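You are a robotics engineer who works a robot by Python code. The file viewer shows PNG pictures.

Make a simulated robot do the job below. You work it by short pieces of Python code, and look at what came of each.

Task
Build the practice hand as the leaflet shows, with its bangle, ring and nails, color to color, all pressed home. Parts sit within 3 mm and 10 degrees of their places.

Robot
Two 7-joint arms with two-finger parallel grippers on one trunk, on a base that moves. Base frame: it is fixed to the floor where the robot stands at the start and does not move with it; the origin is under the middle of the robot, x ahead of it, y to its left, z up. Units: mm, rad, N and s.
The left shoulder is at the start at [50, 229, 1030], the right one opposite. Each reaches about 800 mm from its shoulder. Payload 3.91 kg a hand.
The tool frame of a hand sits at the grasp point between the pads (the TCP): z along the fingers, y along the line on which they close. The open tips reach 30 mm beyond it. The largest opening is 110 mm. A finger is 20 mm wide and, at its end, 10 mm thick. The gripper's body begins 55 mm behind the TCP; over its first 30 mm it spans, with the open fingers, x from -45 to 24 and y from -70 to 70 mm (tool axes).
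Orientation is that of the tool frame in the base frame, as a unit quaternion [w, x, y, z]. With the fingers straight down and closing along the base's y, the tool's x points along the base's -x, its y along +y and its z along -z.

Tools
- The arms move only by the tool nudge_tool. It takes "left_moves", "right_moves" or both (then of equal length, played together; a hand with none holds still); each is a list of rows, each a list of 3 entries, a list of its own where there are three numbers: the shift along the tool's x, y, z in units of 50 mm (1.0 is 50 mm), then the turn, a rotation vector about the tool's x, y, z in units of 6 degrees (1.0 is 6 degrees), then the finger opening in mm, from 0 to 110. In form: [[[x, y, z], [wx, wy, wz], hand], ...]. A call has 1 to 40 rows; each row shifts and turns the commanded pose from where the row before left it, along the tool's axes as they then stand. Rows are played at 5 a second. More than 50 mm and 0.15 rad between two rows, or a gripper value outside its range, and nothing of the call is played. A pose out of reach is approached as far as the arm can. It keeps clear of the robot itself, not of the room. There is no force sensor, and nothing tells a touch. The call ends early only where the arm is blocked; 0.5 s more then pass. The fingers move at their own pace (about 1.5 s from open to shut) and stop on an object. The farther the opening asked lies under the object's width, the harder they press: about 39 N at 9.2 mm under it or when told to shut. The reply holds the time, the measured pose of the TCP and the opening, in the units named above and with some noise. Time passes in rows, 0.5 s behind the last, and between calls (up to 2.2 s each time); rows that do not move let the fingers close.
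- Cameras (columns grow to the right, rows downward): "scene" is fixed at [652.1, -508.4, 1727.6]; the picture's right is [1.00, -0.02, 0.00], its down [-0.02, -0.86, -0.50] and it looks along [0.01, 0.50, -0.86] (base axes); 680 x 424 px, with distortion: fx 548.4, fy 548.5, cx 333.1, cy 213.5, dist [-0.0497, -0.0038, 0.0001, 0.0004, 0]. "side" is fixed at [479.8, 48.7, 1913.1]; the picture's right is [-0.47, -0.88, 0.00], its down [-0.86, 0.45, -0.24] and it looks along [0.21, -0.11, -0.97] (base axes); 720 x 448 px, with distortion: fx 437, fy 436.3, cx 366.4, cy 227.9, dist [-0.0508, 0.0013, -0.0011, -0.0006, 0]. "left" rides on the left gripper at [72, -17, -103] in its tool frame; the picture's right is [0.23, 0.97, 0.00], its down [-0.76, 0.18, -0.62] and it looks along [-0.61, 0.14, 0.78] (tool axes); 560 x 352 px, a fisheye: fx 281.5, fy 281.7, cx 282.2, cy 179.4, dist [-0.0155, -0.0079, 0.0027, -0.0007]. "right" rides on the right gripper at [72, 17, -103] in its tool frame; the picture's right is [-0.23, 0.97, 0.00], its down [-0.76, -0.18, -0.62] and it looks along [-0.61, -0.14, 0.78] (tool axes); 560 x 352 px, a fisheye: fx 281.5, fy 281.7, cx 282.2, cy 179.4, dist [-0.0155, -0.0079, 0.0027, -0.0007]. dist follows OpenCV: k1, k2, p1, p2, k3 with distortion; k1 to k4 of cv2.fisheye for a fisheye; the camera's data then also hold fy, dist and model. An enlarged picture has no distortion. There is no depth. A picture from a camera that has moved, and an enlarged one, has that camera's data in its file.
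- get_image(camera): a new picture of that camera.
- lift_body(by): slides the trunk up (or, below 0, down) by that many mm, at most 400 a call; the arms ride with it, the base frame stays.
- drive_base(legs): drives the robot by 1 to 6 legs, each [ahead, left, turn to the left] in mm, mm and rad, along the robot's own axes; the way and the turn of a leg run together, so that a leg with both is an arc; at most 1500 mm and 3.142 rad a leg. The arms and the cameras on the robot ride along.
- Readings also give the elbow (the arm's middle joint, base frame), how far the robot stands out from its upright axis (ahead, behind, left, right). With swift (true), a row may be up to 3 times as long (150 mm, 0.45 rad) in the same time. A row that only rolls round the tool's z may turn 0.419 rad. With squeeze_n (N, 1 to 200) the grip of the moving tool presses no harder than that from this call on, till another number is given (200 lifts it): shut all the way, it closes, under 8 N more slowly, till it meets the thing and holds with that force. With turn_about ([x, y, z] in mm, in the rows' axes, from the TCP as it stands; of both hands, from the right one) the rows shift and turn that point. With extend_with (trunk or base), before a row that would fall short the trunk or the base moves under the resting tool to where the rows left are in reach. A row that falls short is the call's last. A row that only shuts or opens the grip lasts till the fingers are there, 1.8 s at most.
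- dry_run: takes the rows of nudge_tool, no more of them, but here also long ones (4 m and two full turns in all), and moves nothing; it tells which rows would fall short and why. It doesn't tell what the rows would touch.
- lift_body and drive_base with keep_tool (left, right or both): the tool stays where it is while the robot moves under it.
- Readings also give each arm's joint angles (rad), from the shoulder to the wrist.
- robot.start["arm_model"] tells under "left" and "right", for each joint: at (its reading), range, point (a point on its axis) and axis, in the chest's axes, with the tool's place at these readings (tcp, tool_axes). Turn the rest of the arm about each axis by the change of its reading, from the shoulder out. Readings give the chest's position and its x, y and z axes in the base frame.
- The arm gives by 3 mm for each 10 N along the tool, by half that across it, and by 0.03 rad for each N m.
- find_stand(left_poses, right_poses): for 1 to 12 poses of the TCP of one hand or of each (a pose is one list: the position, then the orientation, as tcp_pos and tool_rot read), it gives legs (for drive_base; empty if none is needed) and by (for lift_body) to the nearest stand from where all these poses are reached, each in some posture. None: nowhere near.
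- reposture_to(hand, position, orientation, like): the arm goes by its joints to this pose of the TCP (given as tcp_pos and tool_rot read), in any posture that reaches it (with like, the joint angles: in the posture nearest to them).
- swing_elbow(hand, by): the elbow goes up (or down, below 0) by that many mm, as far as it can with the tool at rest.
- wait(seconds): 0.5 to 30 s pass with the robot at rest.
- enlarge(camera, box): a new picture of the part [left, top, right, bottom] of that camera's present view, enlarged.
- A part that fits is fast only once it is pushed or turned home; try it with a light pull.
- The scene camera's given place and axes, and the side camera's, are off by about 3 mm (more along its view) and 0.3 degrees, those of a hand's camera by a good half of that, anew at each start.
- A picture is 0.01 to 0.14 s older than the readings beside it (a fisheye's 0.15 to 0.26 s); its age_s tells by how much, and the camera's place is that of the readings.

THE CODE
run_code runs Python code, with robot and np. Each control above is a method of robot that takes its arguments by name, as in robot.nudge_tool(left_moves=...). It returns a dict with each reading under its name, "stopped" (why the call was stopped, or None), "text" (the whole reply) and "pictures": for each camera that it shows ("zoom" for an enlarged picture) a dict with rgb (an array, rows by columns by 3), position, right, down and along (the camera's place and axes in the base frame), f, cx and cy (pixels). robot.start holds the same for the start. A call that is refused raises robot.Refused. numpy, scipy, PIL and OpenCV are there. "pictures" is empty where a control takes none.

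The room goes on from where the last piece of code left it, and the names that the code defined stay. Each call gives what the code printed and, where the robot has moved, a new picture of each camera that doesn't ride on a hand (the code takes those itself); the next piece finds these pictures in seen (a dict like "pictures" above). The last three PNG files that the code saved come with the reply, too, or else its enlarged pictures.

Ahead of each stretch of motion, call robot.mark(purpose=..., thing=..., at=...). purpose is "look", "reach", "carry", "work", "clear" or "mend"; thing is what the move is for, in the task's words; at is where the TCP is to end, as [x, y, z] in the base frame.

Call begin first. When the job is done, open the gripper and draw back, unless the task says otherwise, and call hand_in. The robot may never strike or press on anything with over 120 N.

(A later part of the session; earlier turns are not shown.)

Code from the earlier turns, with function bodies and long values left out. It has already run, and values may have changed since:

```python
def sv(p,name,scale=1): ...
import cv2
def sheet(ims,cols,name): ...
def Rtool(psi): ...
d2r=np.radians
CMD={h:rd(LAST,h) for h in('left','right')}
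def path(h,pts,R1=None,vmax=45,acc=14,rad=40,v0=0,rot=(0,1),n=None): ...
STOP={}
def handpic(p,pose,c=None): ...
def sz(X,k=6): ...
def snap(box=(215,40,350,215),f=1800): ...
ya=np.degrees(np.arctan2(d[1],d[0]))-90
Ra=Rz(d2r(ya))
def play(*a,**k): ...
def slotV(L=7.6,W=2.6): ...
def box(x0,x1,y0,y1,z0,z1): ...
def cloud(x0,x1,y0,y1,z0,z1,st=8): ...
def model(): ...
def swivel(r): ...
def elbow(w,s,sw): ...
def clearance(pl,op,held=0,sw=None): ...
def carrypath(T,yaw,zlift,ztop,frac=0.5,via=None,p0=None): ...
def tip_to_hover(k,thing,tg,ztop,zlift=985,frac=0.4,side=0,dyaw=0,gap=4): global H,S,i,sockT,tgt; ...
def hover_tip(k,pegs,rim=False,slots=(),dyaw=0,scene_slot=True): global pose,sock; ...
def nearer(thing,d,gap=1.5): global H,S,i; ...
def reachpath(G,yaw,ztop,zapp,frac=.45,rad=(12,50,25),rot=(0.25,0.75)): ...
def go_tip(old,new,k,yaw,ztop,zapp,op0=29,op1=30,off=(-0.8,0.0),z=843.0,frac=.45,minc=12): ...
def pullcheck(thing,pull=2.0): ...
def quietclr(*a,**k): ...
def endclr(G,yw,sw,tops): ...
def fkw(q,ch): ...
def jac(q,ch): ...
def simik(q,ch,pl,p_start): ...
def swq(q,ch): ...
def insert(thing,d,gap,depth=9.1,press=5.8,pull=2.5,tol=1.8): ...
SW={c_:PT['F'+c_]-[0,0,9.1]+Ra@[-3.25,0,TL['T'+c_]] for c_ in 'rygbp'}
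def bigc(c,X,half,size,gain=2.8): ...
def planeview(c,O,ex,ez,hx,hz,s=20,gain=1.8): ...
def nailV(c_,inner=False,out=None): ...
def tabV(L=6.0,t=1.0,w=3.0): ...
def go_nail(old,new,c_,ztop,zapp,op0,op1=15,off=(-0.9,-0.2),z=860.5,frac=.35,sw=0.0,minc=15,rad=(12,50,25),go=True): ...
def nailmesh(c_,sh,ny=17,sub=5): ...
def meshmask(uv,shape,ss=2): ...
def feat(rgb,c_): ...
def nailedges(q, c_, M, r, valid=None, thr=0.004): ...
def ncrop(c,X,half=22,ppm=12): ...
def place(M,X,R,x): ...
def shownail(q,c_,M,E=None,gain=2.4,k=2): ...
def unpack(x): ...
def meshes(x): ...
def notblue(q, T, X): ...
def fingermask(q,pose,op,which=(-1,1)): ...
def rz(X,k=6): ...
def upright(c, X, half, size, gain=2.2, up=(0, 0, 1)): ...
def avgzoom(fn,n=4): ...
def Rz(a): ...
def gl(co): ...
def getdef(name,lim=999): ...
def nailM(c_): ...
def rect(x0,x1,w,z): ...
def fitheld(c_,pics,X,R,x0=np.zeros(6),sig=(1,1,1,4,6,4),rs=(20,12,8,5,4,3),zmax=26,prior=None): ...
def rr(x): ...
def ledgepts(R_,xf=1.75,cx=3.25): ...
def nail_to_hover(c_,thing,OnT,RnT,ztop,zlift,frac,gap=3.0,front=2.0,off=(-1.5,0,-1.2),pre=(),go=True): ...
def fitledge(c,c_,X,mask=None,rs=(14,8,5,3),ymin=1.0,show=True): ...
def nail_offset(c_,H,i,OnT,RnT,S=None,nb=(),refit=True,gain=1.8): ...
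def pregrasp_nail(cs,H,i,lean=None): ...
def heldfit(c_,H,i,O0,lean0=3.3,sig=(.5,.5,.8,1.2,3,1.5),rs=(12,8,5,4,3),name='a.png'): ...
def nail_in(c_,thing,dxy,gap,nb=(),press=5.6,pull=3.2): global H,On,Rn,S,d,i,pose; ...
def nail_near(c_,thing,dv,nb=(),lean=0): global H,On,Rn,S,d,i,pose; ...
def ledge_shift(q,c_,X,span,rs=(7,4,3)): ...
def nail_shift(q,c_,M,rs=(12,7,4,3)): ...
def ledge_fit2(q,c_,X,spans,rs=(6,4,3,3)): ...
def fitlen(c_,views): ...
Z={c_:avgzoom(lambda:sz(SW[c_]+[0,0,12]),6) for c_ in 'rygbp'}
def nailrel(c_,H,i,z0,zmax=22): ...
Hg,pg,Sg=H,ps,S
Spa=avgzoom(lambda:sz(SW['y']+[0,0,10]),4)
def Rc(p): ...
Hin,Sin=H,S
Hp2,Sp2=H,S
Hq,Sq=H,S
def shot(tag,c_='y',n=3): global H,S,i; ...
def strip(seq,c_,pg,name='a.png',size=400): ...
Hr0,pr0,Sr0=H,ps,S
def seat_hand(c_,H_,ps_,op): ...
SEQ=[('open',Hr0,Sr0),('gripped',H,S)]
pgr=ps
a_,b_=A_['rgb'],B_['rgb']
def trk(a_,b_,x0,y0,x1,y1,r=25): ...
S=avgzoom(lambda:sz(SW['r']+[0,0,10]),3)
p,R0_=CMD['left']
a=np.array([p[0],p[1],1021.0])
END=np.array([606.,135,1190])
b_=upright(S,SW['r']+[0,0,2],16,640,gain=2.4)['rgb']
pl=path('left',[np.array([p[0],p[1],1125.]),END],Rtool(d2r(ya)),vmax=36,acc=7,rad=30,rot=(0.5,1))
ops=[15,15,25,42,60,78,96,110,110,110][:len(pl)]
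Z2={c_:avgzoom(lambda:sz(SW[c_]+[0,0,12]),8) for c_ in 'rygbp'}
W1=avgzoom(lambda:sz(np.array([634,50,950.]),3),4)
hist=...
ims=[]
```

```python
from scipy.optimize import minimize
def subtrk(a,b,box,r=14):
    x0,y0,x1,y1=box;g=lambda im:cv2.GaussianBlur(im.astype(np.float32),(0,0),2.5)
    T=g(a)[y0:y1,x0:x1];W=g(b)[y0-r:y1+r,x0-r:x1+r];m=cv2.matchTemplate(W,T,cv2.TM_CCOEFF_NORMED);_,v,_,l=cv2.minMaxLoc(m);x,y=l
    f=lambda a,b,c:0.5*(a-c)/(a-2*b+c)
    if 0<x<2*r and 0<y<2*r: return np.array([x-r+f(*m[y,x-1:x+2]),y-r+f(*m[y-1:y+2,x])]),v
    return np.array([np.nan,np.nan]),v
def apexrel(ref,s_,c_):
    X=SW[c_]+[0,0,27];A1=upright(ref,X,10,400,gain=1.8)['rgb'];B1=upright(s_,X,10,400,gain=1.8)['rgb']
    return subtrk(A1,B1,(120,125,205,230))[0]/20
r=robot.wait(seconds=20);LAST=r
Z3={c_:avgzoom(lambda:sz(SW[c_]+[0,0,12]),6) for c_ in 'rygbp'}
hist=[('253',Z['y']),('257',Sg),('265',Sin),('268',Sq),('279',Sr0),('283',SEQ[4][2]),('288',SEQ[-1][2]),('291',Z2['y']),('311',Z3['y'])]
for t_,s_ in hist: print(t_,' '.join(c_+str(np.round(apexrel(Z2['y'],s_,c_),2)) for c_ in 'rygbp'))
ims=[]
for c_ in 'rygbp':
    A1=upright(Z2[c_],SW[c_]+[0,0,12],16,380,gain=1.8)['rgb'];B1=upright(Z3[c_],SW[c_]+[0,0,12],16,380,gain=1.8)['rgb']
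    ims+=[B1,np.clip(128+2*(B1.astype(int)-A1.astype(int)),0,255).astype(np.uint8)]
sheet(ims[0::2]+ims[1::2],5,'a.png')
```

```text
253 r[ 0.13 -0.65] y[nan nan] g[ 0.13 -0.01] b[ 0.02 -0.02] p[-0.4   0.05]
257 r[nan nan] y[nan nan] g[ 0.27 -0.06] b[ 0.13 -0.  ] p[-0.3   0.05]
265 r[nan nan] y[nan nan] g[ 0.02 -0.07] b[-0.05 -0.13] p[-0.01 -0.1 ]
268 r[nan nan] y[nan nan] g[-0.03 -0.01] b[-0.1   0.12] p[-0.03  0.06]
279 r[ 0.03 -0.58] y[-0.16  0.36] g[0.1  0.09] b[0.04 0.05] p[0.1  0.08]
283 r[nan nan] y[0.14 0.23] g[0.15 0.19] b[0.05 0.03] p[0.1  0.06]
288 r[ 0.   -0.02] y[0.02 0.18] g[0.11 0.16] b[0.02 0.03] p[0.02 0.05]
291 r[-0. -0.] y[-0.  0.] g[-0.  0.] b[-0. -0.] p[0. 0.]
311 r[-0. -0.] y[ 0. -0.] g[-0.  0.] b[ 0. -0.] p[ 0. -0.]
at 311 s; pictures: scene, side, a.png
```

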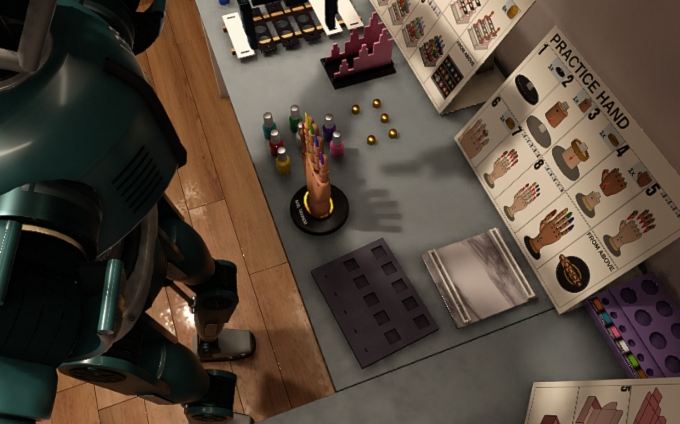

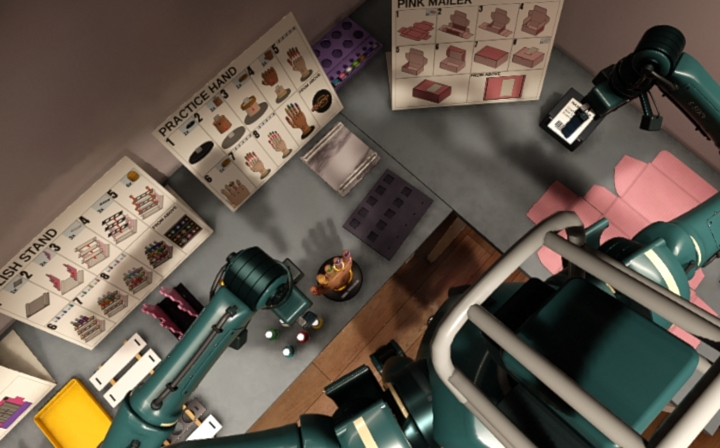

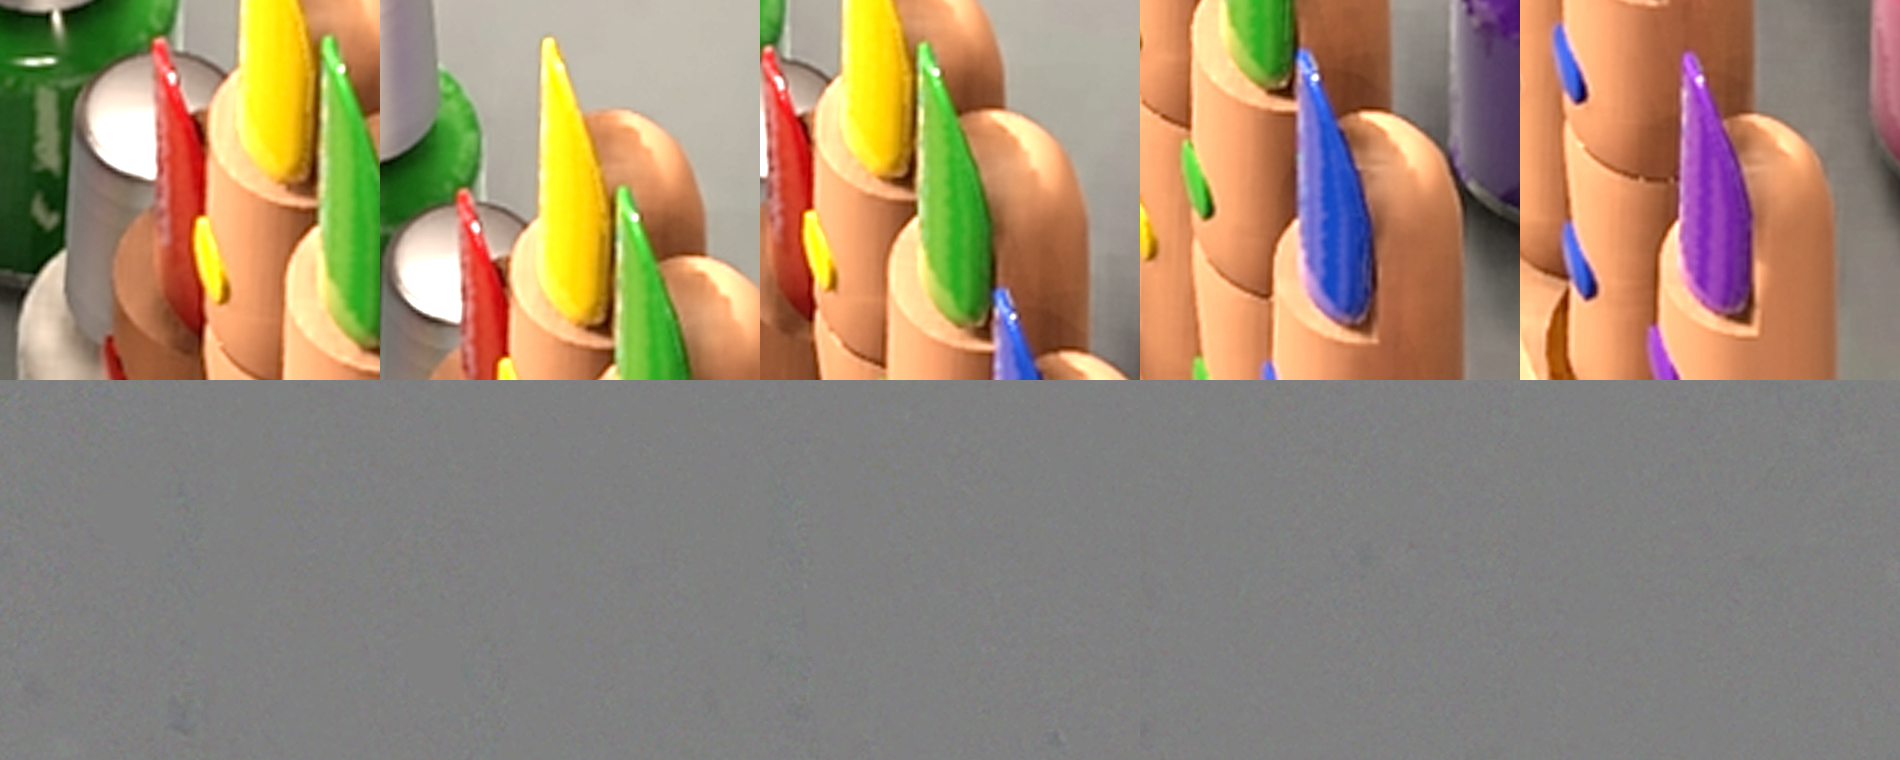

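```python
H,i=snap((200,60,380,300),2600);c=handpic(H,STOP[i])
ims=[];ims2=[]
for c_ in 'rygbp':
    X0=SW[c_]+Ra@[-0.2,0,-0.8]
    q=ncrop(c,X0+[0,0,6],15,13);ims.append(np.clip(255*(q['rgb']/255.*2.0)**.75,0,255).astype(np.uint8))
    u=upright(Z3[c_],SW[c_]+[0,0,2],9,390,gain=1.8);ims2.append(u['rgb'])
sheet(ims+ims2,5,'a.png')
for c_,span in zip('ygbp',[(-.8,.3)]*4):
    q=ncrop(Z3[c_],SW[c_]+[0,0,12],24);x,uv=ledge_shift(q,c_,SW[c_],span)
    q2=dict(q);q2['cx']=q['cx']+x[0];q2['cy']=q['cy']+x[1]
    print(c_,'ledge shift px',np.round(x,1),end=' ')
    xh,On_,Rn_,im=fitheld(c_,[(q2,np.zeros(q['rgb'].shape[:2],np.uint8),2.0)],SW[c_]+Ra@[-0.2,0,-0.8],Ra,sig=(.5,.02,1.5,.05,1.5,.3),rs=(8,5,4,3),zmax=32)
    print('   foot',np.round(Ra.T@(On_-SW[c_]),2))
```

```text
stop 118 true-cmd [ 0.4   0.19 -1.51] yaw 18.10 tilt [2.3 0.9]
y ledge shift px [ 0.8 -3.9] pose [ 0.35 -0.   -1.1  -0.   -0.14  0.42] sd [0.02 0.02 0.1  0.05 0.1  0.32] n [137]
   foot [ 0.2 -0.  -1.9]
g ledge shift px [ 1.  -0.3] pose [ 0.1  -0.   -0.63 -0.01 -0.67  0.7 ] sd [0.02 0.02 0.1  0.05 0.09 0.32] n [135]
   foot [ 0.13 -0.   -1.42]
b ledge shift px [-0.9 -1. ] pose [ 0.15 -0.   -0.68 -0.   -0.75 -0.01] sd [0.02 0.02 0.11 0.05 0.1  0.24] n [140]
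   foot [ 0.21 -0.   -1.48]
p ledge shift px [-2.2 -1.6] pose [ 0.55 -0.   -0.51  0.    0.38 -0.02] sd [0.02 0.02 0.11 0.05 0.1  0.24] n [140]
   foot [ 0.22 -0.   -1.31]
at 311 s; pictures: a.png
```

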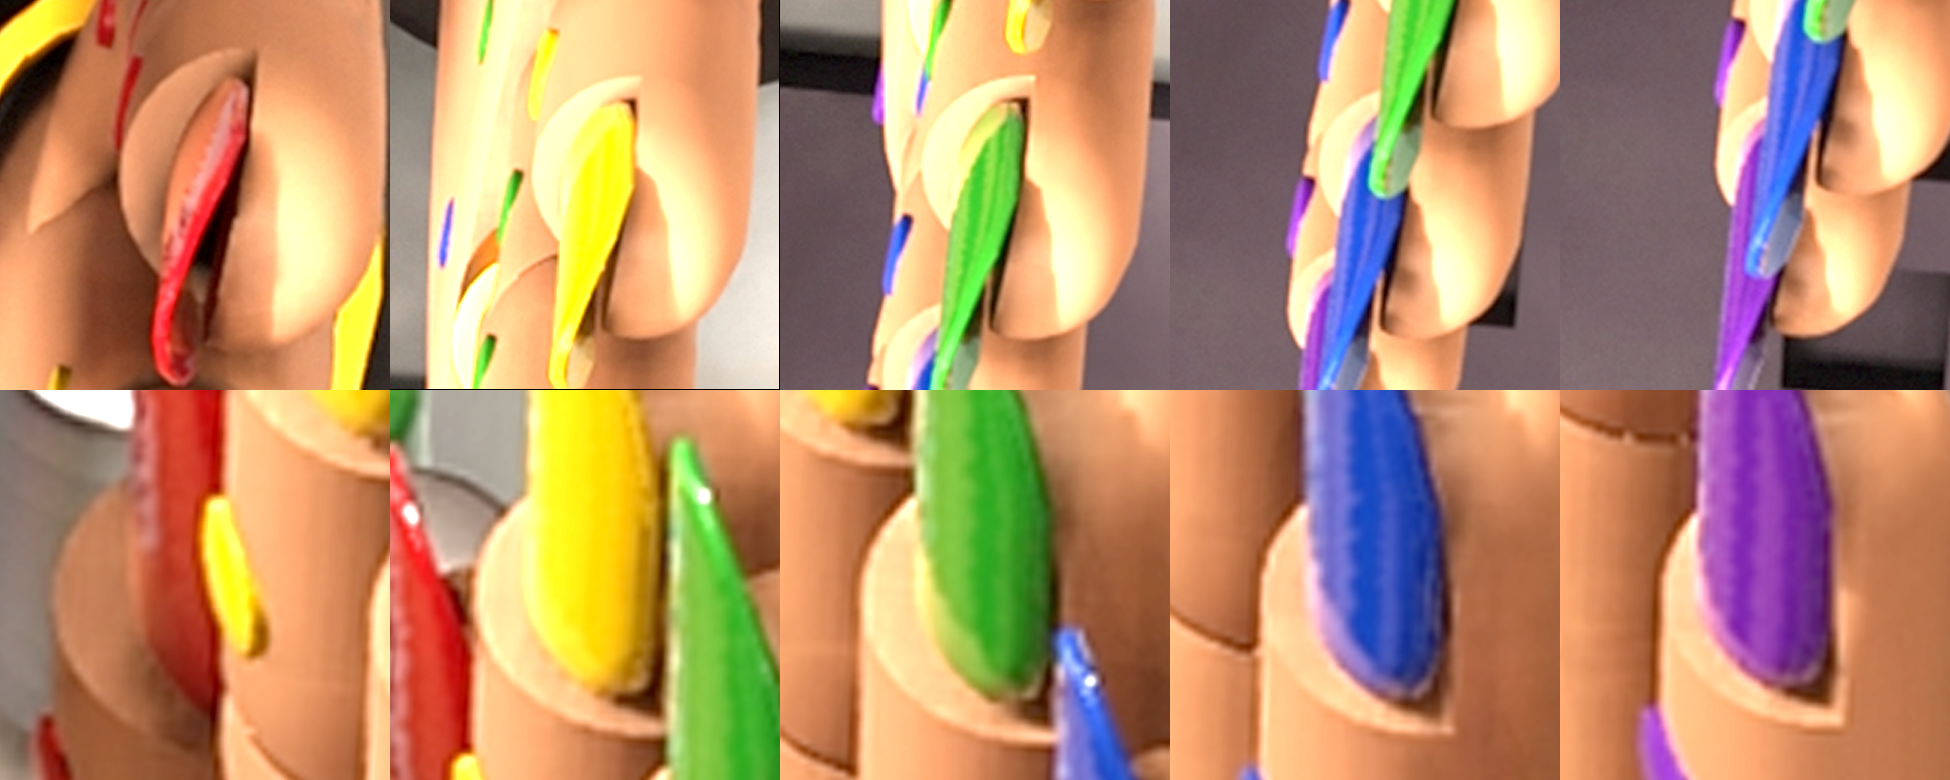

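Request:
hand_in()

```text
Handed in.
```

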